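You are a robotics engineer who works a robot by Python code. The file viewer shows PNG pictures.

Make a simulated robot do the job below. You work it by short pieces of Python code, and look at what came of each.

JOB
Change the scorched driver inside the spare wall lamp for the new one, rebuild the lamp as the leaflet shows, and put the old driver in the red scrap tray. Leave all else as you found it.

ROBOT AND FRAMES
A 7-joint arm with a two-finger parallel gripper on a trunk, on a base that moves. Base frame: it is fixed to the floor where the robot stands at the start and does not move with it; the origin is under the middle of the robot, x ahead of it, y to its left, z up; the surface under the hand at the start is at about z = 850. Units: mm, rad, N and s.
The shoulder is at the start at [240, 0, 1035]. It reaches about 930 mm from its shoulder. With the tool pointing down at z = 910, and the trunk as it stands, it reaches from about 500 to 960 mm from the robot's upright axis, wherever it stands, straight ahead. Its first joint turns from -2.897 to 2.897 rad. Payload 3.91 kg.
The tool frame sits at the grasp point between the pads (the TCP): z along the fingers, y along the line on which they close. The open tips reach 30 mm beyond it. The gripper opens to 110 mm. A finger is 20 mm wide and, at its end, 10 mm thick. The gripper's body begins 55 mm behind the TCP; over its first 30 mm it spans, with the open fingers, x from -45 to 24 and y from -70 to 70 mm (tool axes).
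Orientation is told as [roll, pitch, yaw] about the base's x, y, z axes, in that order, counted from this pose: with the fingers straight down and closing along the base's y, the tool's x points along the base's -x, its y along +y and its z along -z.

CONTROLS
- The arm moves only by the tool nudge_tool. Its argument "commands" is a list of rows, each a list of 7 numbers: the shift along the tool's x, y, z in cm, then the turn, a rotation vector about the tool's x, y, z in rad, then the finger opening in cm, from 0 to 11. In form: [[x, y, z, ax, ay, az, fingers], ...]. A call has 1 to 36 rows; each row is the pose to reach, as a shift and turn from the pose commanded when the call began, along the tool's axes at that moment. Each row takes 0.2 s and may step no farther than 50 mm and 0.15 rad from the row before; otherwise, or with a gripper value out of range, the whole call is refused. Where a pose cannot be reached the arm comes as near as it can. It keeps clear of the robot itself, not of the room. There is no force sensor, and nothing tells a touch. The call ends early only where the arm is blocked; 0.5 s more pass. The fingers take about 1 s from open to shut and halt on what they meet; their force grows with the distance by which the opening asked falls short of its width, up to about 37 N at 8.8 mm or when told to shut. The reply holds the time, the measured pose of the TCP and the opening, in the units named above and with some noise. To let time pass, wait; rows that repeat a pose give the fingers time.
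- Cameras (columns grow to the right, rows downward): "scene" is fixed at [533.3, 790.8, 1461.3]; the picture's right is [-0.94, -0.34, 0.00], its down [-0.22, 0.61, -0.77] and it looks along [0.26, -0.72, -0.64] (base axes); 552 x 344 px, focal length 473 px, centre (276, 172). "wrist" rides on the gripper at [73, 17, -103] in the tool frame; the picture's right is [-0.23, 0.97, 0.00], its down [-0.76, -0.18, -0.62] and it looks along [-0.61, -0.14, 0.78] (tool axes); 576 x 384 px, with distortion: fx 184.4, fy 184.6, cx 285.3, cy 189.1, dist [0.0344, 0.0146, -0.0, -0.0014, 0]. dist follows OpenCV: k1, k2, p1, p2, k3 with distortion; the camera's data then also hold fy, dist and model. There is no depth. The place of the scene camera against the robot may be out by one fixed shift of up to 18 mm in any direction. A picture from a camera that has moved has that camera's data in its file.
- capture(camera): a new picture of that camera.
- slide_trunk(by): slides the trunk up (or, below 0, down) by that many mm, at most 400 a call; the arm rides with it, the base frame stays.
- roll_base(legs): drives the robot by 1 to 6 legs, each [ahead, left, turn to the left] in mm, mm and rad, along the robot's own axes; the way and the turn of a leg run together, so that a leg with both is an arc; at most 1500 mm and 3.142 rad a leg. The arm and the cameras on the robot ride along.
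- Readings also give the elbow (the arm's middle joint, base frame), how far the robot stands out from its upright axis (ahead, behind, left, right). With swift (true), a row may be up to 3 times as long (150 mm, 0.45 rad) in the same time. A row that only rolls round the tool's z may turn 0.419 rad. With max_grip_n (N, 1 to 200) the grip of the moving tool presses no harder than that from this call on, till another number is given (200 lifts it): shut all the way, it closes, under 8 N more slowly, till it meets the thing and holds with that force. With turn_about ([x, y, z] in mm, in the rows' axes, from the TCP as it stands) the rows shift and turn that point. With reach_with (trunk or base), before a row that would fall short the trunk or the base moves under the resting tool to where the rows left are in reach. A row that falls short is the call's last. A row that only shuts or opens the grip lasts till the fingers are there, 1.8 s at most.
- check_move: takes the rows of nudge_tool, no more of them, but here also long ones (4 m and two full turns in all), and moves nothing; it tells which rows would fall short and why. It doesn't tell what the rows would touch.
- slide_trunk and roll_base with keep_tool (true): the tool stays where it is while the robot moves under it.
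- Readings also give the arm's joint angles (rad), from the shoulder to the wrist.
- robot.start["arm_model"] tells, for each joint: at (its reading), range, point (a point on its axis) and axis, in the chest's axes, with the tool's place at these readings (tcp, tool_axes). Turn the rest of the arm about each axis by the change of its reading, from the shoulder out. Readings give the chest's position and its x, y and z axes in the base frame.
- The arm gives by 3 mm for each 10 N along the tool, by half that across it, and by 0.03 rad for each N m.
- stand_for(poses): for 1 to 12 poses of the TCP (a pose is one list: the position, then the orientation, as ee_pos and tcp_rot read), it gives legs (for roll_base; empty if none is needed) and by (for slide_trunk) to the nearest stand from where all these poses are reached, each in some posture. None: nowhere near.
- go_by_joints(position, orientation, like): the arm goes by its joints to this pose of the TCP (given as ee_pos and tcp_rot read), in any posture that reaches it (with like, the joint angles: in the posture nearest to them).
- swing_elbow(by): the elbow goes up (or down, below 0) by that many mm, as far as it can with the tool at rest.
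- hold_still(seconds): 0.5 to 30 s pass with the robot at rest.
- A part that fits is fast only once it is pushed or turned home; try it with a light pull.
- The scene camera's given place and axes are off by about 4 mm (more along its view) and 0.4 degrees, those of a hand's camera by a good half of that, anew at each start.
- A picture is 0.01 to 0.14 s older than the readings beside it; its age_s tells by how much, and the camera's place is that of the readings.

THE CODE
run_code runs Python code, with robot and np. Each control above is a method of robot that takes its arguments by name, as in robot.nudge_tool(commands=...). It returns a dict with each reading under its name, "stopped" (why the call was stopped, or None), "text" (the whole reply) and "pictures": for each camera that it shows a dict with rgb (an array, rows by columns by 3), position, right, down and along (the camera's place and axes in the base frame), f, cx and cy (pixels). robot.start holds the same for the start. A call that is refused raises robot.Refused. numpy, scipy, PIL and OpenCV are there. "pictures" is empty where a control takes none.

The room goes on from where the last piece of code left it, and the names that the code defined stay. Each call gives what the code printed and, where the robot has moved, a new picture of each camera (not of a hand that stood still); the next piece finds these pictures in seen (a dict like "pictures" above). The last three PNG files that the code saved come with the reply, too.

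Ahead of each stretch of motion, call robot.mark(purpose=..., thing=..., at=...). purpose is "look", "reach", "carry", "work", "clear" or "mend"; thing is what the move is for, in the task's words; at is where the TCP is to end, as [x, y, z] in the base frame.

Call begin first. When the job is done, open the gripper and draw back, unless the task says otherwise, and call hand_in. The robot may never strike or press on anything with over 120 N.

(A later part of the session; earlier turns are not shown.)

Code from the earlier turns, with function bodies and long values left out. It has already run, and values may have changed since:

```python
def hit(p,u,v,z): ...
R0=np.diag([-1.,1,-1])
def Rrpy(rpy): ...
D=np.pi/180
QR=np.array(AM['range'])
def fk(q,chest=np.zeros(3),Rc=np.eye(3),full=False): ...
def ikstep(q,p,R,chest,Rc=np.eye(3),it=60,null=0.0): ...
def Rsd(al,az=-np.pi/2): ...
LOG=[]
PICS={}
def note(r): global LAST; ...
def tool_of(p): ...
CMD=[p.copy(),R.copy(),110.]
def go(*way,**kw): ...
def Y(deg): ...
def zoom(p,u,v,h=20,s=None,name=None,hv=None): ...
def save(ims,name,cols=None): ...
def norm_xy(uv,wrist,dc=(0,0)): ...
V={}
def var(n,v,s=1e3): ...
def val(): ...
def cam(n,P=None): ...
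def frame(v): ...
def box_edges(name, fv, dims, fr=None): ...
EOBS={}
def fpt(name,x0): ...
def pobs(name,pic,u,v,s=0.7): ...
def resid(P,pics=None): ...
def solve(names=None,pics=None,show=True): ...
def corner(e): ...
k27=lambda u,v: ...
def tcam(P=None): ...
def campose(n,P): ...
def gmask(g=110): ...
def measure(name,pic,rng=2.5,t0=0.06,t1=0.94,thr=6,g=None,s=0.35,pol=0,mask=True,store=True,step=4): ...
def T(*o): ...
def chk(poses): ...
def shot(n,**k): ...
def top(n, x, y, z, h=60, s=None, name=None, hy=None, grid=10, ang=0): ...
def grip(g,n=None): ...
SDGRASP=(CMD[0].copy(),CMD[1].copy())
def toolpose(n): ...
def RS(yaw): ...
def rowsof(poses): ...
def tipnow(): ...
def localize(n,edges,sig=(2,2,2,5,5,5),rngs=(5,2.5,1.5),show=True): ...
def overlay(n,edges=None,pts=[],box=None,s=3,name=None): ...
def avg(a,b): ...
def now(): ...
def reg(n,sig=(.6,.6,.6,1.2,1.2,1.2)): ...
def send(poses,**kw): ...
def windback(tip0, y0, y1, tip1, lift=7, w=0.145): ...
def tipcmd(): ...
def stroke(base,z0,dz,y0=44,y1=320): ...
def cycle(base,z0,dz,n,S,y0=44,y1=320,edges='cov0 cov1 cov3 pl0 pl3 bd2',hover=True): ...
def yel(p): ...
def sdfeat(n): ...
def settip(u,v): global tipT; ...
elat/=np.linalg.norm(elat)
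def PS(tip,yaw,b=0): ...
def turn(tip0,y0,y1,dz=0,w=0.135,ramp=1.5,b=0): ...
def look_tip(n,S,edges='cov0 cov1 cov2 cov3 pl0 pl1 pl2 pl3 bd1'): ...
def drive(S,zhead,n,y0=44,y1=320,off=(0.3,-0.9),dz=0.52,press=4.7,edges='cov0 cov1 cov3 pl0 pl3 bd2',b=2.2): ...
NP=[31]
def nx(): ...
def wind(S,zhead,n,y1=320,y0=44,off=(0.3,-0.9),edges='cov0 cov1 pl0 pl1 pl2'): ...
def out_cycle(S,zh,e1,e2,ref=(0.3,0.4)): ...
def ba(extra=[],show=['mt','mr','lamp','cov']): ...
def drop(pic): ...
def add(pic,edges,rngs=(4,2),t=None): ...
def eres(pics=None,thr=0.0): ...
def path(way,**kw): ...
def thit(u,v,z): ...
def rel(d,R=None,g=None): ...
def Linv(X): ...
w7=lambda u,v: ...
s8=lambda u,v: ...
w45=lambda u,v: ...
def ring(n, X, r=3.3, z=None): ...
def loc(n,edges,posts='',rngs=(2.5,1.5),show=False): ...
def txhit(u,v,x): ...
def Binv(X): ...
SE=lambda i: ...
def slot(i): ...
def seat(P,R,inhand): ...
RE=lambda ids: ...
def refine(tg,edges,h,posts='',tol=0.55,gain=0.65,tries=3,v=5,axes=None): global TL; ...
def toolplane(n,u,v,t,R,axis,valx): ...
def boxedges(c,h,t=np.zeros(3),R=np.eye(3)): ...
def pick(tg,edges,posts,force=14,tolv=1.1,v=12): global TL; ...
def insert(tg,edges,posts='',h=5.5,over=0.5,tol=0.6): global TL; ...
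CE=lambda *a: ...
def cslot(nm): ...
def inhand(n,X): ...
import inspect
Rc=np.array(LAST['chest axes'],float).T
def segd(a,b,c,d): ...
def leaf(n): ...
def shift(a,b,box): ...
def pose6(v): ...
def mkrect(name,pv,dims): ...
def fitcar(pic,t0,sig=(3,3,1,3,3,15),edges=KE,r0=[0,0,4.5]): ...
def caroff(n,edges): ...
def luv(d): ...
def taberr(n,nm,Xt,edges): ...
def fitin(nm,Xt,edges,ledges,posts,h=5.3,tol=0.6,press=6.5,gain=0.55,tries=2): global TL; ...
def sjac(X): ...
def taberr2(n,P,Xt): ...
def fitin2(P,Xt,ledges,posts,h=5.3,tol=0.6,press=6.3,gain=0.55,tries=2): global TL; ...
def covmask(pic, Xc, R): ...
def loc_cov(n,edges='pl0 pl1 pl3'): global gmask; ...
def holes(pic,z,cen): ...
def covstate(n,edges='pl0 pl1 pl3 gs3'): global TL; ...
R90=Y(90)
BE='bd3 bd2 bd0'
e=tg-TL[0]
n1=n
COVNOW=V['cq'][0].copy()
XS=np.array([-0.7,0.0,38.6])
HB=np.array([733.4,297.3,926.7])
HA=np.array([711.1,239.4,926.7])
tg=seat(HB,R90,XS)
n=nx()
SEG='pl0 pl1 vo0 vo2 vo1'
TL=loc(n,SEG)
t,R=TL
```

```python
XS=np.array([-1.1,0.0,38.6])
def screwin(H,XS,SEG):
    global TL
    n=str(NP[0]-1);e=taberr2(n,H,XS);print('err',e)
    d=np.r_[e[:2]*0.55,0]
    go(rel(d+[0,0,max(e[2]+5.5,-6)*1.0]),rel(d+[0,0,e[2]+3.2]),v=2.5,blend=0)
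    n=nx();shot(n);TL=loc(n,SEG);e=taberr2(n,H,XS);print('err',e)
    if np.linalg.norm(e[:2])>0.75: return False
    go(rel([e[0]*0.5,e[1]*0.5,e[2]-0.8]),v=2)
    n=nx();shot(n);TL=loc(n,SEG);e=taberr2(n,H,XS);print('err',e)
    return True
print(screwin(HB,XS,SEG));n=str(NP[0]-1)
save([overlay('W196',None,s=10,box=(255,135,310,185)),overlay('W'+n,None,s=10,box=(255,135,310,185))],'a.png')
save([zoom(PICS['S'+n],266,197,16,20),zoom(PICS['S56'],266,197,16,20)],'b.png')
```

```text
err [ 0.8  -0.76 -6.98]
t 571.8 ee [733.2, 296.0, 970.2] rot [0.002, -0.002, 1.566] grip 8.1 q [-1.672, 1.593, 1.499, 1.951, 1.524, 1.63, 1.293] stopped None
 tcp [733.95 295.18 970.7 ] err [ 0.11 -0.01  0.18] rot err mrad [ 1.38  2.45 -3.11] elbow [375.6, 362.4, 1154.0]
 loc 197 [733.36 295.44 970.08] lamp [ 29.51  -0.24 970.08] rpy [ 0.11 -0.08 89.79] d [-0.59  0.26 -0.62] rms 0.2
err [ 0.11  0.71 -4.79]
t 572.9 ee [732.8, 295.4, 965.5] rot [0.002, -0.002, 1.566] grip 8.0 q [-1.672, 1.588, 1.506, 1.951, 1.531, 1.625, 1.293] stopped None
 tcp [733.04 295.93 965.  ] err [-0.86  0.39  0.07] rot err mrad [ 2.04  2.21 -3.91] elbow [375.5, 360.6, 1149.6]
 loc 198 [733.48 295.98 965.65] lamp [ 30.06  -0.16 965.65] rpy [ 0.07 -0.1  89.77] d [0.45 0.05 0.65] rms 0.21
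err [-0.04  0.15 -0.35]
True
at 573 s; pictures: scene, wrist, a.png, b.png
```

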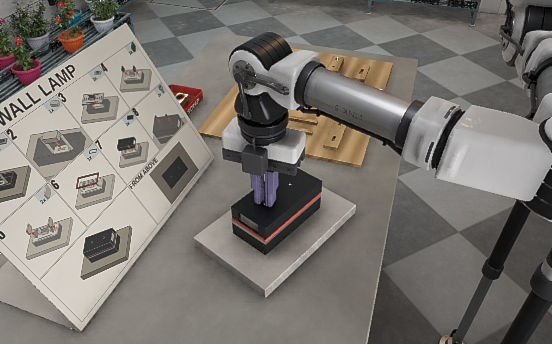

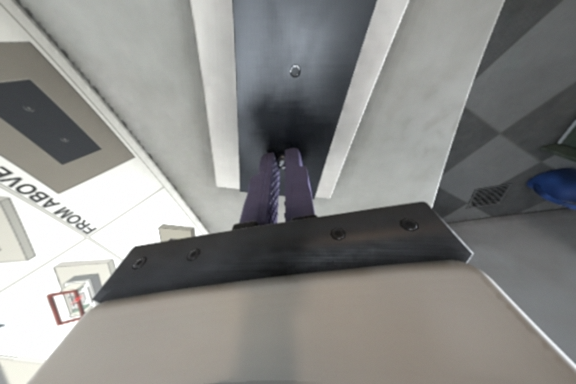

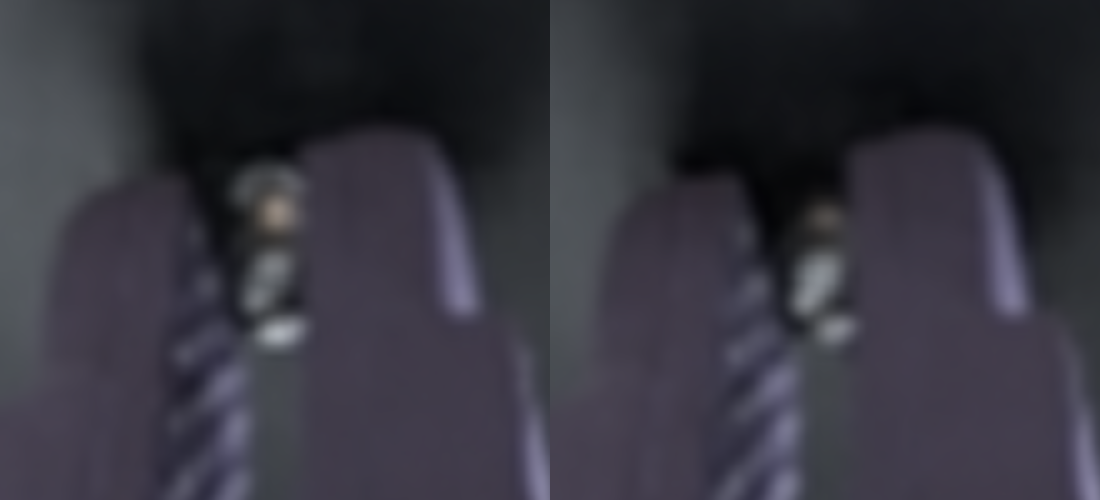

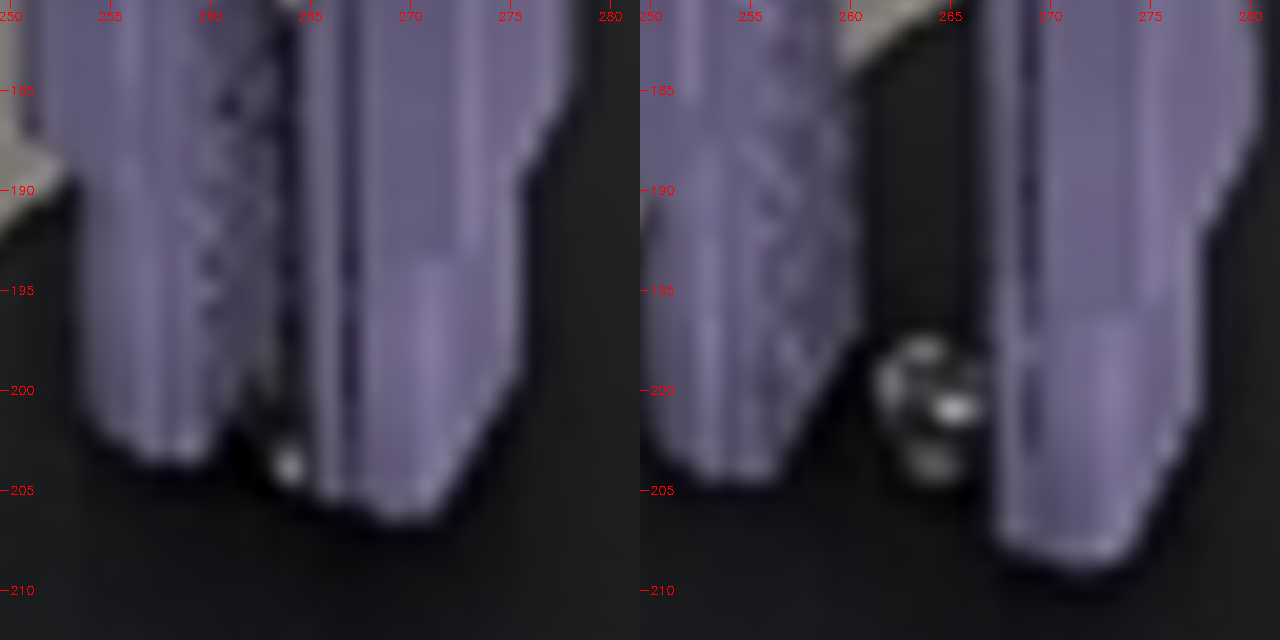

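```python
print(R0,elat)
A=[]
for i,l in enumerate(LOG):
    t_,R_=avg(tool_of(l[2]),(l[0],Rrpy(l[1])));a_=R_.T@np.array([0,0,-1.])
    if 0.9<a_[2]<0.95: A.append(a_);print(i,t_.round(0),(np.degrees(np.arctan2(a_[0],a_[2]))).round(2),np.degrees(np.arcsin(a_[1])).round(2),l[3].round(2))
print(np.median(A,0))
```

```text
[[-1.  0.  0.]
 [ 0.  1.  0.]
 [ 0.  0. -1.]] [ 0.92  0.   -0.39]
6 [ 910. -170.  986.] -25.19 0.05 [-0.68  1.57  1.52  1.67  1.32  1.25  0.62]
11 [ 697.  238. 1130.] 22.74 0.4 [-1.87  1.6   1.09  2.24  1.39  1.56  2.73]
12 [ 703.  240. 1119.] 22.69 0.49 [-1.88  1.6   1.12  2.25  1.4   1.53  2.73]
13 [ 700.  240. 1117.] 23.22 0.26 [-1.88  1.6   1.12  2.26  1.42  1.52  2.73]
14 [ 712.  228. 1115.] 23.19 0.03 [-1.61  1.96  1.31  2.19  1.44  1.78  0.98]
15 [ 702.  246. 1117.] 23.21 -0.11 [-1.97  1.92  1.35  2.08  0.94  1.24 -2.56]
16 [ 704.  232. 1120.] 22.79 0.09 [-1.77  1.74  1.15  2.31  1.55  1.67  1.82]
17 [ 703.  247. 1117.] 23.29 0.12 [-1.97  1.93  1.35  2.08  0.93  1.24 -2.56]
18 [ 705.  232. 1126.] 22.71 0.08 [-1.77  1.74  1.14  2.3   1.54  1.68  1.82]
19 [ 703.  246. 1119.] 23.38 -0.05 [-1.98  1.92  1.35  2.09  0.94  1.23 -2.56]
20 [ 705.  232. 1125.] 22.8 0.19 [-1.77  1.74  1.13  2.3   1.54  1.68  1.82]
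21 [ 703.  247. 1122.] 22.98 0.55 [-1.97  1.93  1.35  2.07  0.92  1.25 -2.56]
22 [ 704.  234. 1124.] 22.57 0.15 [-1.79  1.78  1.15  2.3   1.52  1.63  1.83]
23 [ 720.  236. 1119.] 23.1 0.13 [-1.46  1.96  1.46  1.86  1.14  1.96 -0.07]
24 [ 704.  246. 1119.] 23.41 0.03 [-1.97  1.93  1.34  2.08  0.93  1.24 -2.56]
25 [ 705.  234. 1126.] 22.79 0.17 [-1.79  1.78  1.15  2.3   1.52  1.64  1.83]
26 [ 703.  246. 1120.] 23.4 -0.16 [-1.97  1.93  1.35  2.08  0.93  1.23 -2.56]
27 [ 703.  234. 1124.] 22.79 0.07 [-1.77  1.73  1.14  2.3   1.55  1.68  1.83]
28 [ 704.  247. 1121.] 23.19 -0.14 [-1.97  1.95  1.35  2.08  0.91  1.23 -2.55]
29 [ 705.  233. 1126.] 22.77 0.18 [-1.77  1.74  1.14  2.3   1.54  1.68  1.83]
30 [ 704.  246. 1121.] 23.28 -0.02 [-1.97  1.92  1.34  2.08  0.94  1.25 -2.57]
31 [ 705.  245. 1139.] 22.51 0.22 [-1.96  1.95  1.3   2.05  0.9   1.28 -2.57]
32 [ 724.  298. 1122.] 22.6 0.13 [-1.84  1.6   1.15  2.09  1.47  1.55  2.77]
33 [ 736.  288. 1117.] 23.4 0.34 [-1.55  1.92  1.4   1.95  1.48  1.88  0.83]
34 [ 726.  305. 1118.] 23.45 0.04 [-1.9   1.94  1.44  1.88  0.91  1.27 -2.41]
35 [ 727.  292. 1121.] 22.75 0.08 [-1.8   1.76  1.22  2.15  1.58  1.59  2.  ]
36 [ 726.  305. 1118.] 23.54 0.26 [-1.9   1.9   1.41  1.88  0.95  1.31 -2.43]
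37 [ 726.  294. 1123.] 22.65 0.24 [-1.8   1.76  1.22  2.14  1.57  1.59  2.  ]
38 [ 725.  305. 1119.] 23.13 0.03 [-1.9   1.91  1.41  1.88  0.93  1.3  -2.43]
39 [ 726.  290. 1123.] 22.55 0.15 [-1.8   1.77  1.22  2.15  1.57  1.58  2.  ]
40 [ 725.  305. 1120.] 23.29 -0.03 [-1.9   1.91  1.42  1.88  0.93  1.3  -2.42]
41 [ 726.  290. 1124.] 22.67 0.02 [-1.78  1.74  1.21  2.15  1.59  1.62  1.99]
42 [ 725.  305. 1121.] 22.97 -0.02 [-1.9   1.93  1.43  1.88  0.92  1.28 -2.41]
43 [ 725.  292. 1125.] 22.61 0.25 [-1.8   1.77  1.22  2.15  1.57  1.59  2.  ]
44 [ 724.  305. 1121.] 23.06 -0.06 [-1.9   1.92  1.41  1.88  0.93  1.3  -2.43]
45 [ 725.  290. 1127.] 22.8 0.2 [-1.78  1.74  1.19  2.15  1.59  1.63  1.99]
46 [ 725.  307. 1123.] 23.02 0.05 [-1.9   1.94  1.43  1.87  0.91  1.29 -2.41]
47 [ 725.  292. 1127.] 22.53 0.13 [-1.8   1.77  1.22  2.14  1.57  1.59  1.99]
48 [ 724.  305. 1122.] 22.98 0.05 [-1.9   1.93  1.41  1.88  0.92  1.3  -2.42]
[0.39 0.   0.92]
at 573 s; pictures: none, as the robot has not moved
```

```python
ax=np.array([-elat[2],0,elat[0]])
def handstart(XS,y0=90,y1=8,press=1.2):
    c=CMD[0]+CMD[1]@(XS*[1,1,0])+[0,0,-press]
    pp=[(CMD[0]+[0,0,-press],CMD[1],0)]
    k=np.arange(11)+0.5;sp=np.minimum(1,np.minimum(k+0.4,11-k+0.3)/1.3);s=np.cumsum(sp)/sp.sum()
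    for x in s:
        R=Y(y0+(y1-y0)*x);pp.append((c-R@(XS*[1,1,0]),R,0))
    send(pp)
robot.mark(purpose='work',thing='start the first screw by hand',at=(CMD[0]-[0,0,1]).tolist())
handstart(XS)
n=nx();shot(n);n1=n
robot.mark(purpose='clear',thing='first screw',at=(CMD[0]+[0,0,20]).tolist())
grip(18)
go(rel([0,0,16]),v=8)
n=nx();shot(n);TL=loc(n,'pl0 vo0 vo1 vo3')
save([overlay('W'+n1,None,s=10,box=(255,135,310,185)),overlay('W'+n,None,[HB*[1,1,0]+[0,0,938.4]],s=10,box=(255,135,310,185))],'a.png')
save([zoom(PICS['S'+n],266,197,16,20),zoom(PICS['S55'],266,197,16,20)],'b.png')
```

```text
t 575.7 ee [733.0, 297.5, 965.5] rot [0.0, -0.004, 0.139] grip 8.0 q [-1.677, 1.597, 1.491, 1.953, 1.518, 1.632, 2.724] stopped None
 tcp [733.27 297.58 965.79] err [0.47 1.1  2.06] rot err mrad [ 0.84 -3.95 -0.13] elbow [377.9, 363.5, 1145.8]
t 576.4 ee [733.2, 297.6, 963.5] rot [0.0, -0.004, 0.139] grip 17.9 q [-1.676, 1.595, 1.494, 1.95, 1.522, 1.63, 2.726] stopped None
 tcp [733.58 297.7  963.65] err [ 0.78  1.22 -0.09] rot err mrad [ 1.19 -4.07 -0.34] elbow [378.2, 364.5, 1143.6]
t 577.5 ee [732.1, 297.2, 979.9] rot [0.0, -0.005, 0.138] grip 17.9 q [-1.676, 1.616, 1.466, 1.946, 1.492, 1.648, 2.726] stopped None
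 tcp [732.96 297.3  979.75] err [0.15 0.82 0.01] rot err mrad [ 1.26 -3.9  -1.54] elbow [375.9, 361.5, 1152.2]
 loc 200 [732.73 298.47 979.94] lamp [ 32.11   1.44 979.94] rpy [ 0.12 -0.16  7.86] d [-0.23  1.17  0.19] rms 0.73
at 578 s; pictures: scene, wrist, a.png, b.png
```

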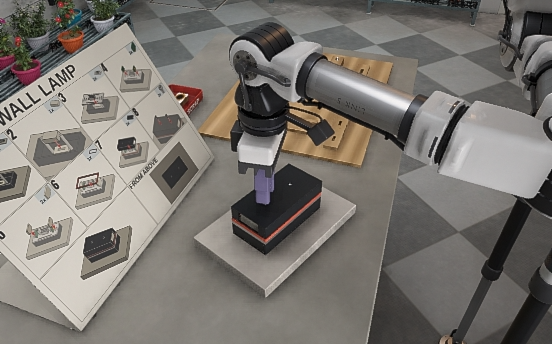

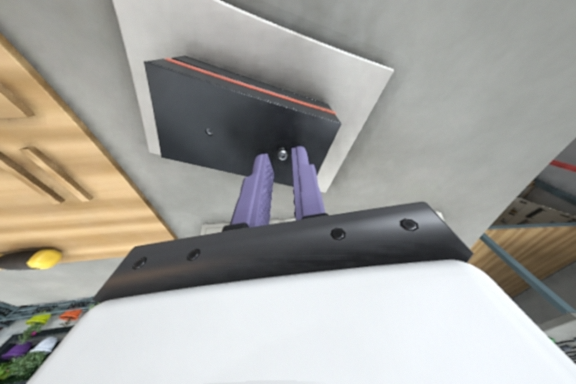

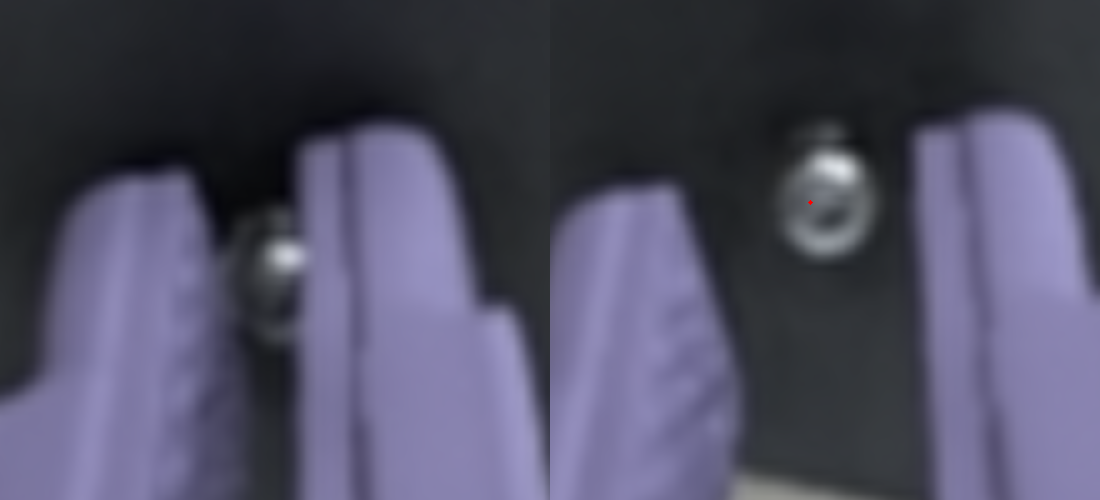

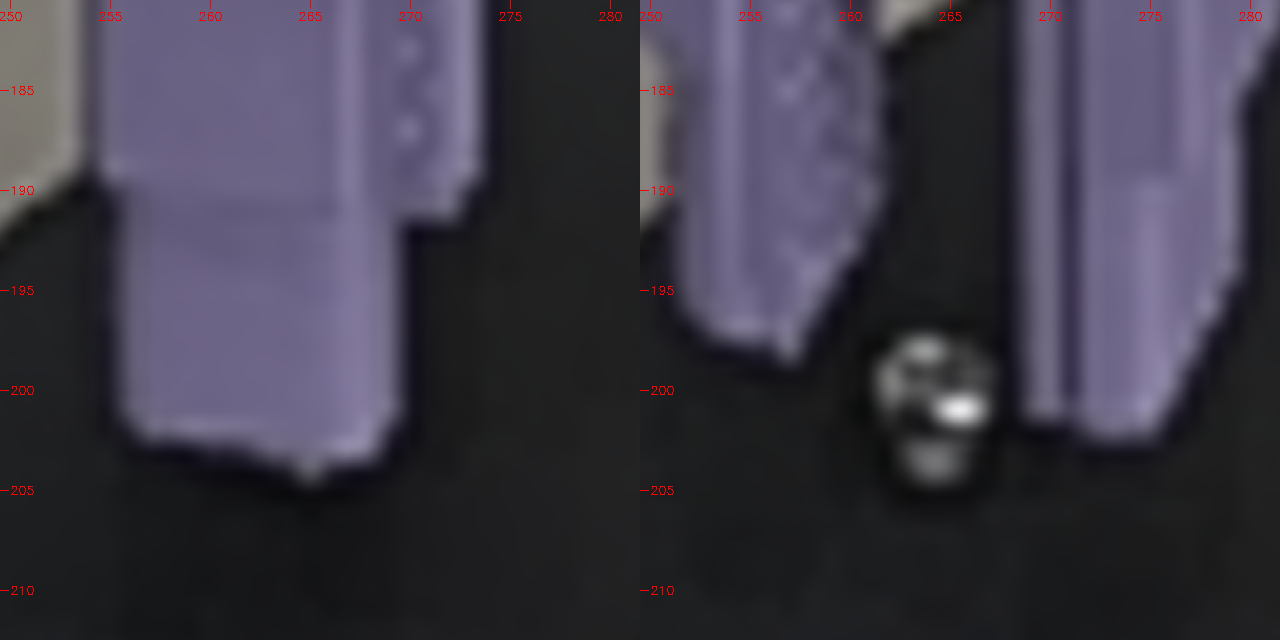

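```python
hp=hit(cam('W192'),269.0,107.8,882);print(hp, hit(cam('W193'),265.5,111.2,882))
tg=np.array([772.3,-327.4,908.3])
robot.mark(purpose='reach',thing='second screw',at=tg.tolist())
go(rel([0,-15,12]),(tg+[0,40,75],R90,20),(tg+[-0.5,-0.5,11],R90,20),blend=[8,35])
n=nx();shot(n);TL=loc(n,BE);print(tg-TL[0])
save([overlay('W'+n,None,[[772.3,-327.4,882]],s=10,box=(255,135,310,185))],'a.png')
save([zoom(PICS['S'+n],266,197,16,20),zoom(PICS['S55'],266,197,16,20)],'b.png')
```

```text
[ 771.57 -327.55  882.  ] [ 771.76 -327.43  882.  ]
t 581.8 ee [771.6, -328.1, 920.9] rot [0.004, -0.001, 1.574] grip 20.0 q [-0.176, 1.731, 1.726, 1.768, 1.438, 1.389, 0.0] stopped None
 tcp [ 772.73 -327.38  919.77] err [0.93 0.52 0.47] rot err mrad [-0.18  3.61  3.77] elbow [735.5, 27.4, 1187.4]
 loc 201 [ 772.46 -327.06  919.33] lamp [-537.74 -259.58  919.33] rpy [ 0.23  0.02 90.24] d [-0.27  0.32 -0.44] rms 0.13
[ -0.16  -0.34 -11.03]
at 582 s; pictures: scene, wrist, a.png, b.png
```

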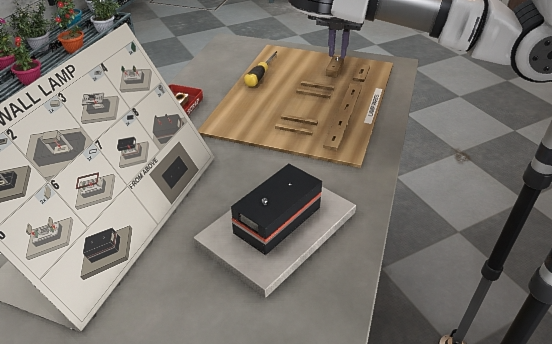

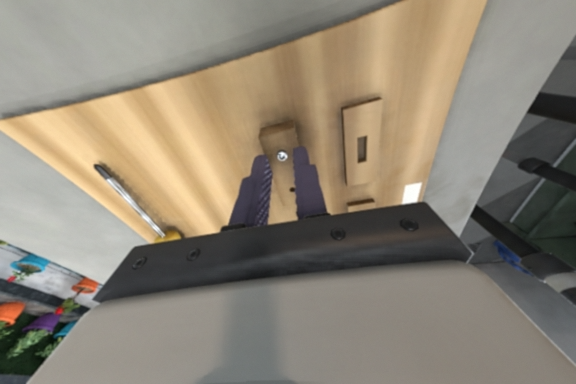

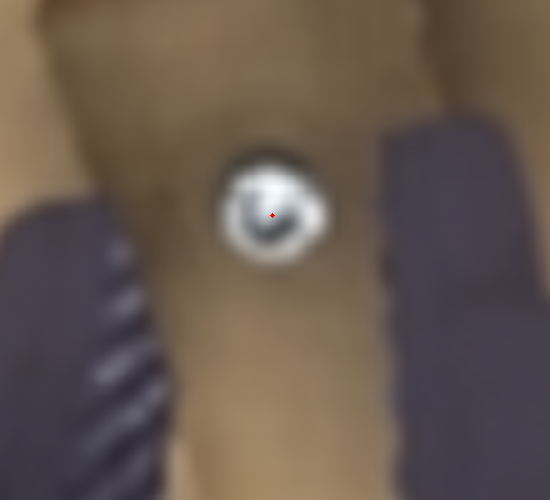

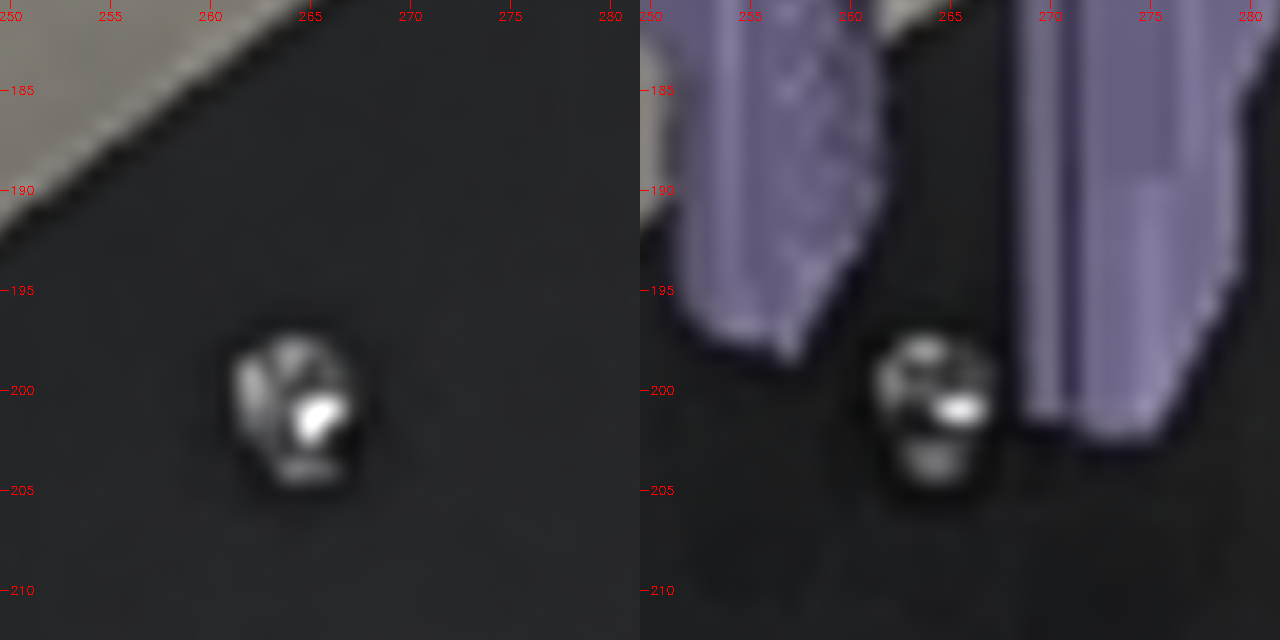

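```python
e=tg-TL[0]
go(rel([e[0]*0.6,e[1]*0.6,e[2]*0.4]),rel([e[0]*0.6,e[1]*0.6,e[2]-0.3]),v=5,blend=1)
n=nx();shot(n);TL=loc(n,BE);print(tg-TL[0]);n0=n;T0=TL
if abs(TL[0][2]-tg[2])<1.0 and abs(TL[0][0]-tg[0])<1.5:
    grip(0,15)
    n=nx();shot(n);TL=loc(n,BE);n1=n;T1=TL
    robot.mark(purpose='carry',thing='second screw to its hole in the cover',at=[711.1,239.4,965])
    go(rel([0,0,18]),v=6)
    n=nx();shot(n);TL=loc(n,BE)
    save([overlay('W'+n0,None,s=8,box=(255,135,310,185)),overlay('W'+n1,None,s=8,box=(255,135,310,185)),overlay('W'+n,None,s=8,box=(255,135,310,185)),overlay('W195',None,s=8,box=(255,135,310,185))],'a.png')
```

```text
t 582.8 ee [772.0, -327.9, 909.4] rot [0.004, 0.001, 1.574] grip 20.0 q [-0.173, 1.717, 1.742, 1.768, 1.454, 1.375, -0.003] stopped None
 tcp [ 772.23 -327.71  909.15] err [0.53 0.39 1.17] rot err mrad [-1.48  3.91  3.98] elbow [738.5, 26.5, 1179.1]
 loc 202 [ 771.85 -327.51  908.95] lamp [-538.38 -259.17  908.95] rpy [ 0.25  0.09 90.23] d [-0.38  0.2  -0.19] rms 0.1
[ 0.45  0.11 -0.65]
t 584.0 ee [770.4, -326.9, 910.0] rot [-0.002, 0.0, 1.573] grip 7.9 q [-0.173, 1.719, 1.744, 1.772, 1.457, 1.374, -0.007] stopped None
 tcp [ 771.66 -326.78  909.12] err [-0.05  1.33  1.15] rot err mrad [-1.1  -1.01  3.11] elbow [738.4, 28.4, 1178.1]
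 loc 203 [ 771.22 -326.96  908.79] lamp [-538.09 -258.39  908.79] rpy [-0.03  0.07 90.2 ] d [-0.43 -0.18 -0.33] rms 0.12
t 585.2 ee [771.6, -327.1, 925.6] rot [-0.002, 0.002, 1.573] grip 7.9 q [-0.176, 1.74, 1.717, 1.772, 1.431, 1.395, -0.002] stopped None
 tcp [ 771.97 -327.18  926.25] err [0.26 0.93 0.28] rot err mrad [-1.62 -0.68  3.17] elbow [737.9, 26.8, 1189.6]
 loc 204 [ 771.79 -327.53  925.7 ] lamp [-538.42 -259.12  925.7 ] rpy [-0.02  0.11 90.21] d [-0.18 -0.35 -0.55] rms 0.14
at 585 s; pictures: scene, wrist, a.png
```

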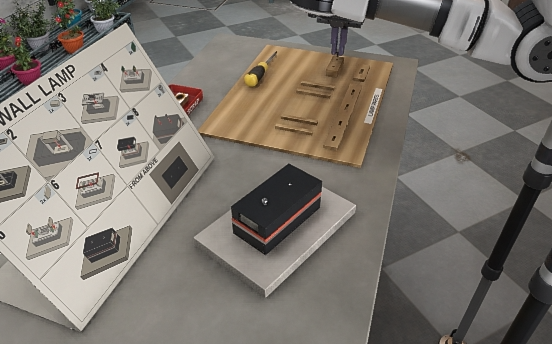

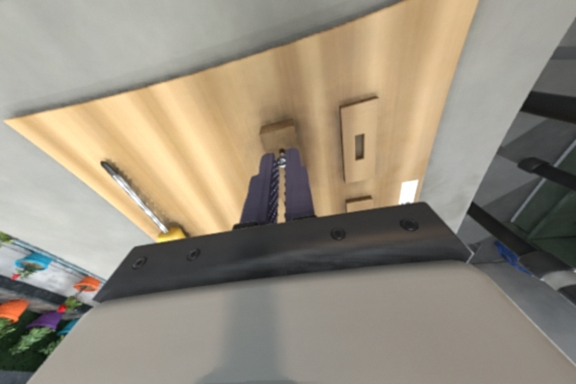

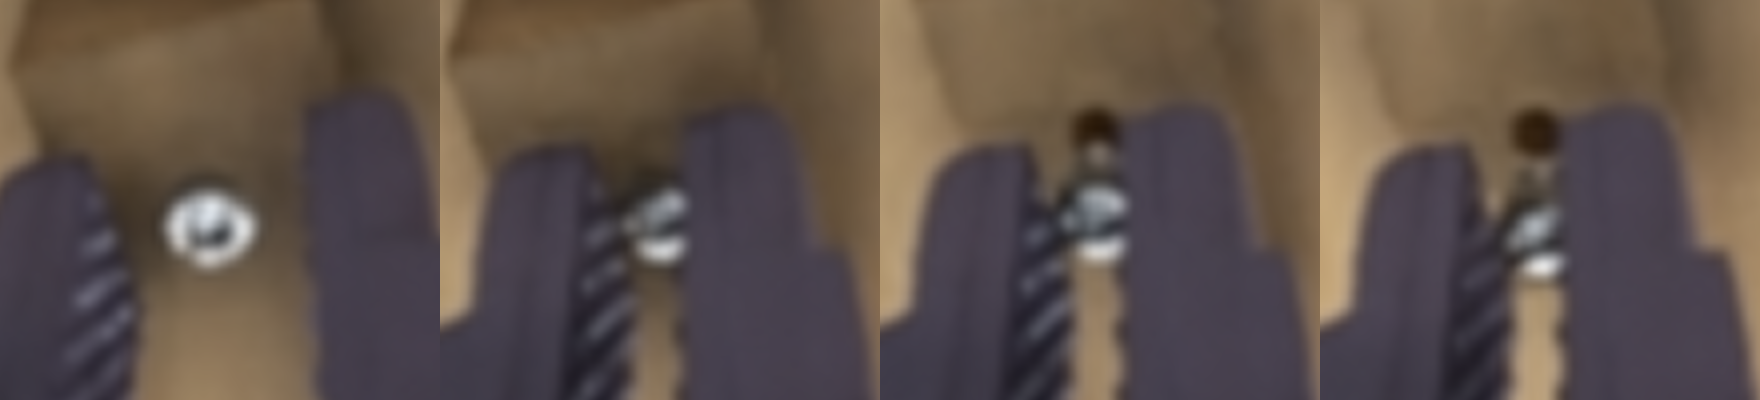

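```python
XS=np.array([0.5,0.0,38.6])
tg=seat(HA,R90,XS);print(tg)
go(rel([0,0,65]),(tg+[2,-25,45],R90,0),(tg+[0.4,-1.0,10],R90,0),blend=[35,15])
n=nx();shot(n);SEG='pl0 pl3 vo0 vo2 vo3'
TL=loc(n,SEG);print(taberr2(n,HA,XS))
t,R=TL
save([overlay('W'+n,None,[t+R@XS,HA*[1,1,0]+[0,0,931]],s=10,box=(255,135,310,185)),overlay('W'+n,SEG.split(),s=2,box=(100,0,450,250))],'a.png')
```

```text
[711.1 239.9 965.3]
t 589.0 ee [708.5, 241.4, 973.7] rot [-0.002, 0.002, 1.573] grip 7.9 q [-1.702, 1.669, 1.494, 2.124, 1.445, 1.583, 1.141] stopped None
 tcp [709.11 241.7  974.75] err [-2.39  2.8  -0.55] rot err mrad [-2.78 -0.09  3.07] elbow [369.2, 362.0, 1170.4]
 loc 205 [710.01 241.7  975.12] lamp [-29.02   2.32 975.12] rpy [ 0.02  0.23 90.17] d [0.9  0.   0.36] rms 0.57
[ 1.09 -1.65 -9.82]
at 589 s; pictures: scene, wrist, a.png
```

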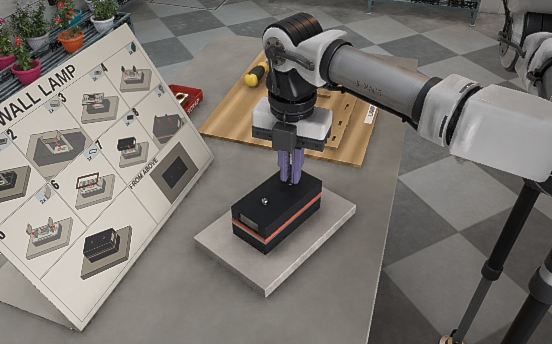

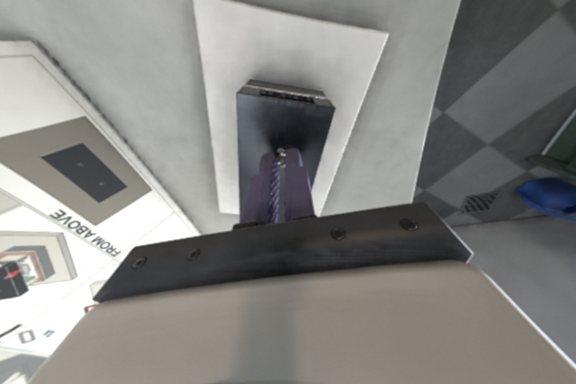

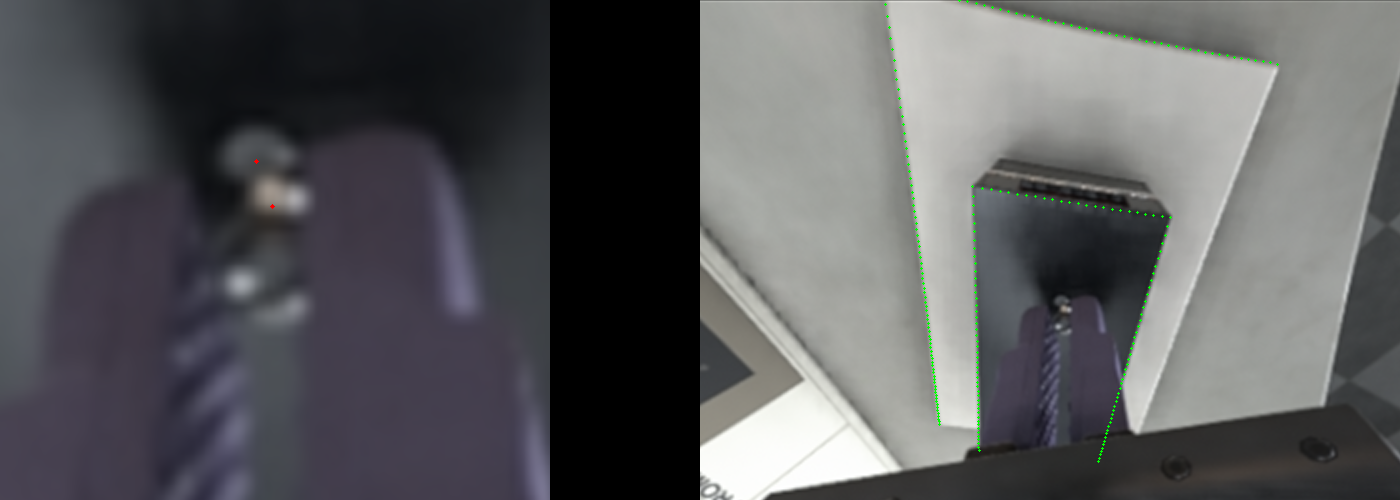

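```python
SEG='pl0 pl3 vo0 vo2'
for k in list(EOBS):
    if k[1]=='W205': EOBS.pop(k)
TL=loc('205',SEG);print(taberr2('205',HA,XS))
go((np.array([711.7,238.7,973.5]),None,None),(np.array([711.7,238.7,970.6]),None,None),v=2.5,blend=0)
n=nx();shot(n);TL=loc(n,SEG);print(taberr2(n,HA,XS));t,R=TL
save([overlay('W'+n,None,[t+R@XS,HA*[1,1,0]+[0,0,931]],s=10,box=(255,135,310,185))],'a.png')
```

```text
loc 205 [709.9  241.4  974.73] lamp [-29.35   2.32 974.73] rpy [-0.03  0.17 90.17] d [ 0.78 -0.31 -0.02] rms 0.17
[ 1.18 -1.38 -9.43]
t 590.1 ee [712.6, 240.1, 969.8] rot [-0.002, 0.0, 1.573] grip 7.9 q [-1.696, 1.665, 1.504, 2.128, 1.456, 1.576, 1.133] stopped None
 tcp [712.41 240.46 969.87] err [ 0.71  1.76 -0.73] rot err mrad [-0.37 -0.62  3.8 ] elbow [369.5, 360.4, 1169.5]
 loc 206 [711.5  239.79 969.85] lamp [-30.27   0.25 969.85] rpy [-0.04  0.05 90.22] d [-0.91 -0.67 -0.01] rms 0.17
[-0.43  0.14 -4.55]
at 590 s; pictures: scene, wrist, a.png
```

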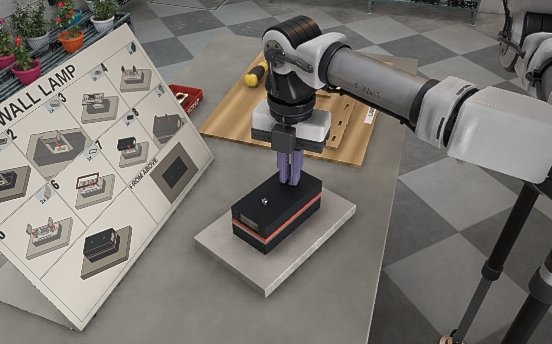

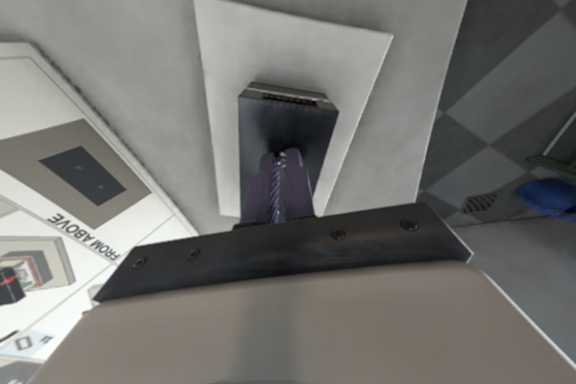

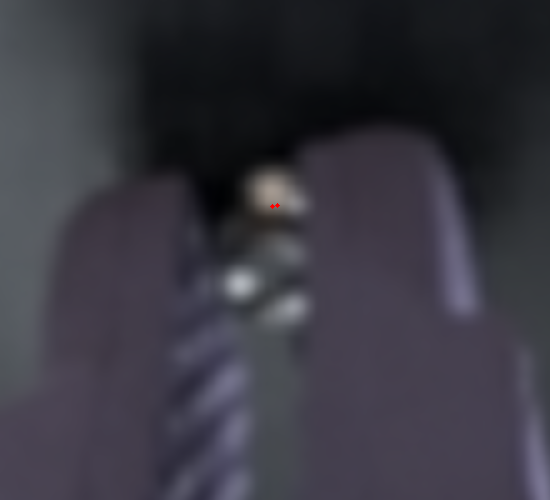

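```python
e=taberr2(n,HA,XS)
go(rel([e[0]*0.5,e[1]*0.5,e[2]-0.9]),v=2)
n=nx();shot(n);TL=loc(n,SEG);print(taberr2(n,HA,XS))
save([overlay('W206',None,s=10,box=(255,135,310,185)),overlay('W'+n,None,s=10,box=(255,135,310,185))],'a.png')
```

```text
t 591.2 ee [711.0, 239.6, 966.0] rot [-0.002, 0.0, 1.573] grip 7.9 q [-1.696, 1.66, 1.513, 2.129, 1.464, 1.571, 1.133] stopped None
 tcp [711.36 240.18 966.2 ] err [-0.12  1.41  1.05] rot err mrad [-0.67 -1.02  3.68] elbow [370.0, 358.9, 1165.7]
 loc 207 [711.03 240.   966.09] lamp [-30.25   0.76 966.09] rpy [-0.07  0.05 90.21] d [-0.33 -0.17 -0.11] rms 0.15
[ 0.02 -0.07 -0.79]
at 591 s; pictures: scene, wrist, a.png
```

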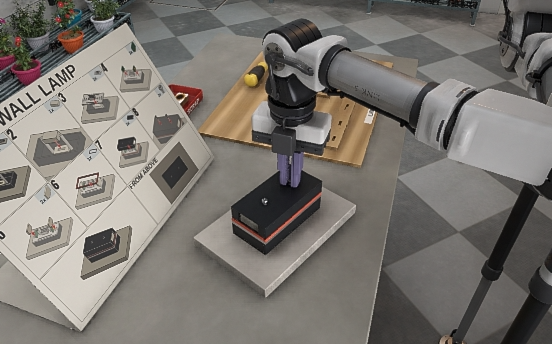

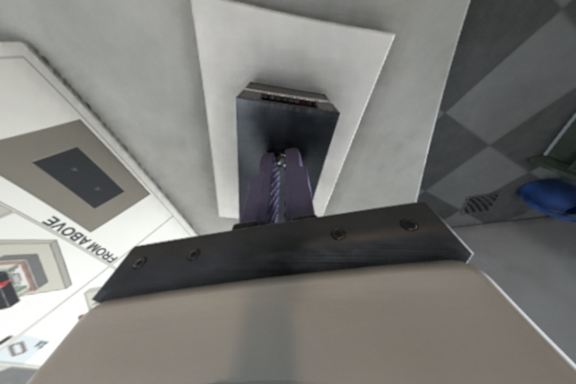

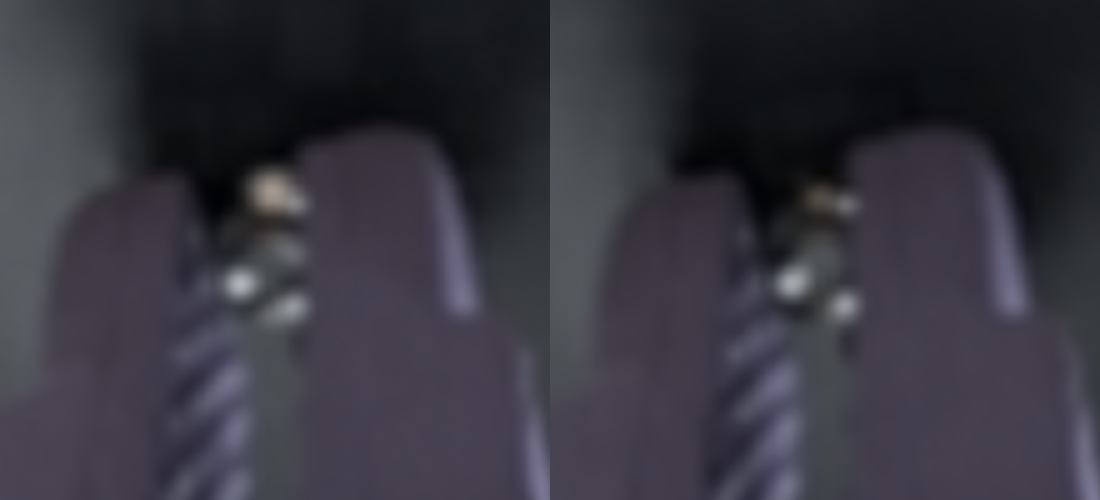

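```python
robot.mark(purpose='work',thing='start the second screw by hand',at=(CMD[0]-[0,0,1]).tolist())
handstart(XS,y1=5,press=1.0)
n=nx();shot(n);n1=n
robot.mark(purpose='clear',thing='second screw',at=(CMD[0]+[0,0,25]).tolist())
grip(18)
go(rel([0,0,22]),v=10)
n=nx();shot(n)
save([overlay('W'+n1,None,s=10,box=(255,135,310,185)),overlay('W'+n,None,s=6,box=(240,115,370,195))],'a.png')
for p in ['S46']: save([zoom(PICS['S'+n],280,192,22,15),zoom(PICS[p],280,192,22,15)],'b.png')
ch=np.array(LAST['chest position'],float);print(ch)
for i in range(3,13): print(i,LOG[i][0],LOG[i][1],LOG[i][3])
for i in range(49,56): print(i,LOG[i][0],LOG[i][1],LOG[i][3])
```

```text
t 594.1 ee [711.0, 240.0, 967.0] rot [-0.003, -0.004, 0.088] grip 7.9 q [-1.693, 1.618, 1.491, 2.129, 1.489, 1.609, 2.613] stopped None
 tcp [711.32 239.13 966.42] err [-0.67  0.82  2.27] rot err mrad [-1.9  -4.29  2.14] elbow [367.7, 360.5, 1152.3]
t 594.9 ee [710.4, 239.1, 963.6] rot [-0.004, -0.005, 0.085] grip 17.8 q [-1.695, 1.614, 1.494, 2.131, 1.492, 1.606, 2.616] stopped None
 tcp [711.17 238.84 963.7 ] err [-0.82  0.52 -0.45] rot err mrad [-3.1  -4.48 -1.  ] elbow [368.0, 362.3, 1152.4]
t 596.0 ee [710.4, 239.1, 985.7] rot [-0.004, -0.005, 0.085] grip 17.8 q [-1.693, 1.642, 1.449, 2.124, 1.445, 1.632, 2.616] stopped None
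 tcp [710.75 238.83 985.71] err [-1.24  0.52 -0.44] rot err mrad [-3.45 -3.86 -1.27] elbow [369.8, 360.2, 1161.1]
[ 280.4    0.  1134. ]
3 [ 770.1  169.9 1019.6] [ 0. -0. -0.] [-1.45  1.65  1.43  2.06  1.43  1.66  2.52]
4 [813.6 241.2 945.8] [ 0. -0. -0.] [-1.42  1.56  1.57  1.82  1.58  1.57  2.74]
5 [776.5 229.6 940. ] [ 0. -0.  0.] [-1.51  1.55  1.59  1.96  1.59  1.56  2.69]
6 [ 909.8 -169.8  986.3] [-0.    0.44  1.57] [-0.68  1.57  1.52  1.67  1.32  1.25  0.62]
7 [ 945.4 -154.   927.5] [-0.    1.03  1.57] [-0.79  1.14  1.41  1.49  1.13  1.1   1.11]
8 [ 945.6 -154.   927.3] [-0.    1.03  1.57] [-0.79  1.45  1.76  1.48  0.66  0.85  1.35]
9 [ 943.5 -163.1  881.6] [-0.    1.14  1.58] [-0.78  1.3   1.76  1.42  0.63  0.85  1.48]
10 [ 943.4 -163.   881.9] [-0.    1.14  1.58] [-0.78  1.3   1.76  1.42  0.63  0.84  1.48]
11 [ 697.3  238.1 1129.9] [-0.01 -0.4   0.  ] [-1.87  1.6   1.09  2.24  1.39  1.56  2.73]
12 [ 702.7  241.1 1118.8] [-0.01 -0.4   0.  ] [-1.88  1.6   1.12  2.25  1.41  1.53  2.73]
49 [ 943.9 -159.8  936.4] [-0.    1.01  1.58] [-0.77  1.06  1.3   1.51  1.27  1.18  1.03]
50 [ 943.4 -160.6  936.3] [-0.    1.01  1.58] [-0.78  1.48  1.76  1.51  0.67  0.83  1.31]
51 [ 944.7 -161.8  880.6] [-0.    1.15  1.59] [-0.79  1.27  1.74  1.41  0.66  0.85  1.47]
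52 [ 944.9 -161.6  880.5] [0.   1.15 1.59] [-0.79  1.27  1.74  1.41  0.66  0.85  1.47]
53 [710.6 240.1 984.6] [-0.   -0.    1.57] [-1.7   1.82  1.62  2.13  1.38  1.4   1.16]
54 [710.4 240.2 963.1] [-0.   -0.    1.57] [-1.69  1.8   1.66  2.14  1.43  1.37  1.15]
55 [710.9 240.2 963.1] [-0.   -0.    1.57] [-1.69  1.8   1.66  2.14  1.43  1.37  1.15]
at 596 s; pictures: scene, wrist, a.png, b.png
```

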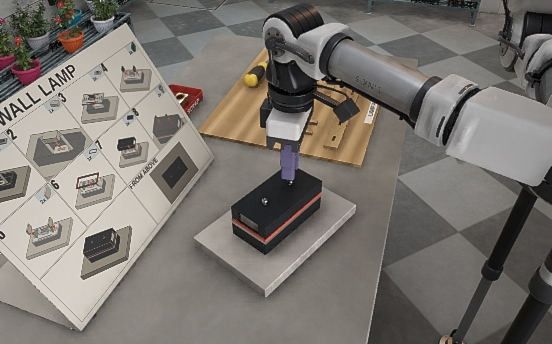

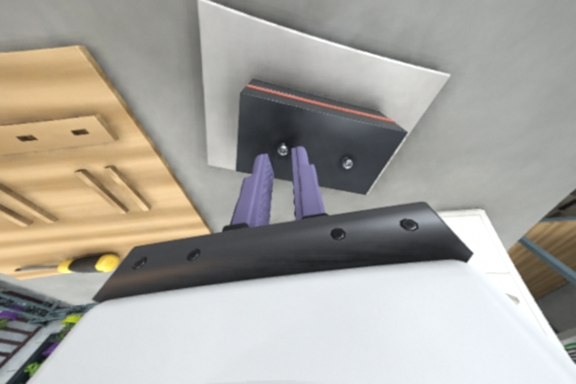

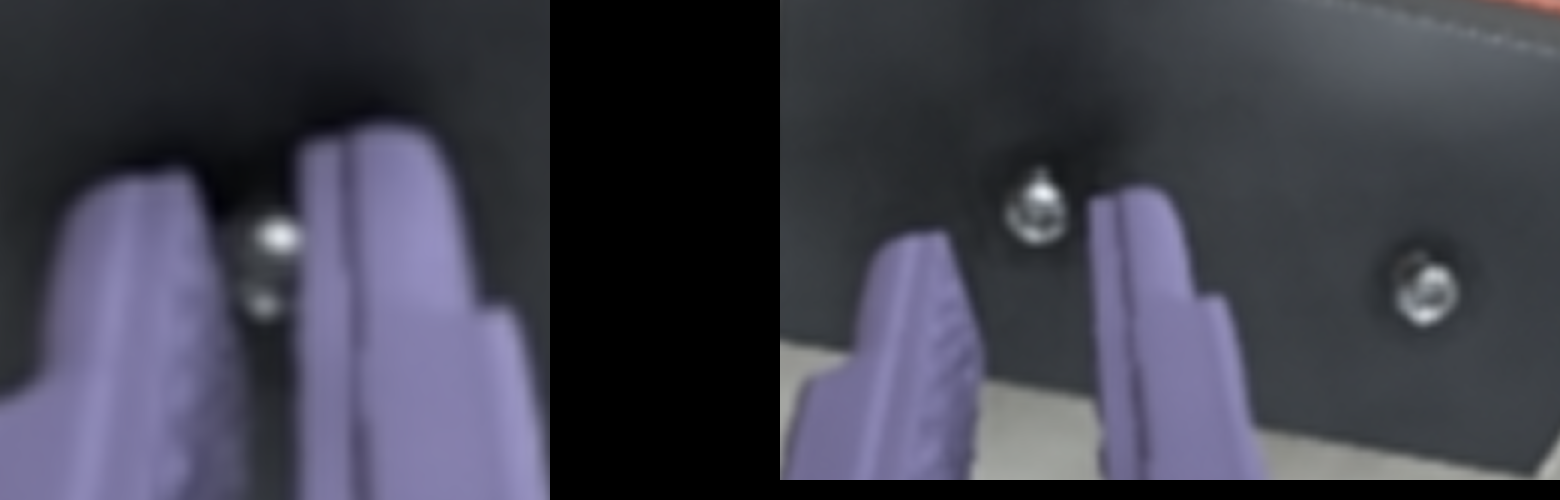

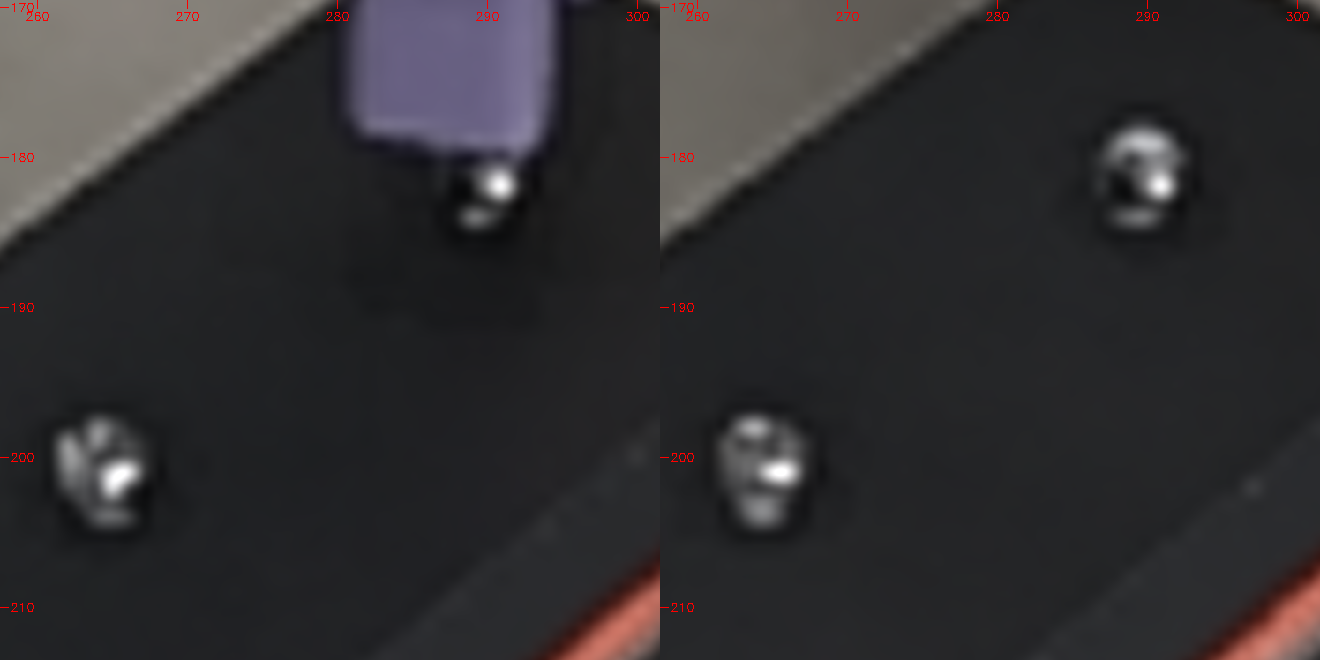

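```python
def simq(q,poses,ch,show=True):
    out=[]
    for p,R,g in poses:
        q,e_,er_,el_=ikstep(q,p,R,ch,Rc);out.append((q.copy(),el_,e_))
    if show:
        for (p,R,g),(q_,el_,e_) in list(zip(poses,out))[::3]+[(poses[-1],out[-1])]: print(p.round(0),q_.round(2),'el',el_.round(0),round(e_,1))
    return out
ch0=np.array([280.,0,1150])
st=[np.array([910,-170,985.]),Rsd(65*D),56]
PP=path([(np.array([945,-155,927.]),Rsd(31*D,-89.1*D),56)],start=st)
o=simq(LOG[6][3],PP,ch0);print('actual',LOG[7][3])
def swing(q,p,R,ch,dz):
    q=np.array(q,float);z0=fk(q,ch,Rc,True)[2][3][2]
    for k in range(400):
        pp_,RR_,pts_,axs_=fk(q,ch,Rc,True)
        if pts_[3][2]>=z0+dz: break
        Jm=np.r_[np.cross(axs_,pp_-pts_).T/300,axs_.T];nv=np.linalg.svd(Jm)[2][-1]
        if fk(q+0.01*nv,ch,Rc,True)[2][3][2]<pts_[3][2]: nv=-nv
        q=ikstep(q+0.01*nv,p,R,ch,Rc,it=3)[0]
    return q
for dz in(80,130):
    q1=swing(LOG[6][3],st[0],st[1],ch0,dz);print('swung',dz,q1.round(2))
    simq(q1,PP+path([SDGRASP+(56,)],start=list(PP[-1])),ch0)
print(QR)
```

```text
[ 913. -169.  981.] [-0.69  1.54  1.51  1.66  1.31  1.23  0.64] el [ 680.  202. 1142.] 0.0
[ 932. -161.  949.] [-0.77  1.31  1.47  1.59  1.24  1.11  0.88] el [ 654.  219. 1061.] 0.0
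[ 945. -155.  927.] [-0.8   1.15  1.41  1.5   1.14  1.09  1.09] el [ 636.  211. 1006.] 0.0
[ 945. -155.  927.] [-0.8   1.15  1.41  1.5   1.14  1.09  1.09] el [ 636.  211. 1006.] 0.0
actual [-0.79  1.14  1.41  1.49  1.13  1.1   1.11]
swung 80 [-0.66  1.82  1.74  1.66  1.05  1.03  0.71]
[ 913. -169.  981.] [-0.68  1.78  1.74  1.66  1.05  1.01  0.74] el [ 677.  194. 1220.] 0.0
[ 932. -161.  949.] [-0.77  1.52  1.67  1.59  0.97  0.92  0.99] el [ 661.  226. 1129.] 0.0
[ 945. -155.  927.] [-0.81  1.32  1.61  1.5   0.89  0.94  1.2 ] el [ 647.  228. 1061.] 0.0
[ 944. -164.  880.] [-0.8   1.18  1.61  1.42  0.87  0.93  1.34] el [ 637.  213. 1011.] 0.0
[ 944. -164.  880.] [-0.8   1.18  1.61  1.42  0.87  0.93  1.34] el [ 637.  213. 1011.] 0.0
swung 130 [-0.62  1.98  1.91  1.66  0.83  0.9   0.83]
[ 913. -169.  981.] [-0.64  1.94  1.9   1.66  0.83  0.88  0.86] el [ 673.  175. 1270.] 0.0
[ 932. -161.  949.] [-0.75  1.66  1.81  1.59  0.75  0.82  1.11] el [ 666.  220. 1175.] 0.0
[ 945. -155.  927.] [-0.79  1.45  1.74  1.5   0.68  0.85  1.31] el [ 655.  230. 1100.] 0.0
[ 944. -164.  880.] [-0.79  1.29  1.73  1.42  0.67  0.85  1.45] el [ 648.  219. 1045.] 0.0
[ 944. -164.  880.] [-0.79  1.29  1.73  1.42  0.67  0.85  1.45] el [ 648.  219. 1045.] 0.0
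[[-2.86  2.86]
 [-1.15  2.16]
 [-2.57  2.57]
 [ 0.03  2.57]
 [-2.86  2.86]
 [-2.01  2.01]
 [-3.    3.  ]]
at 596 s; pictures: none, as the robot has not moved
```

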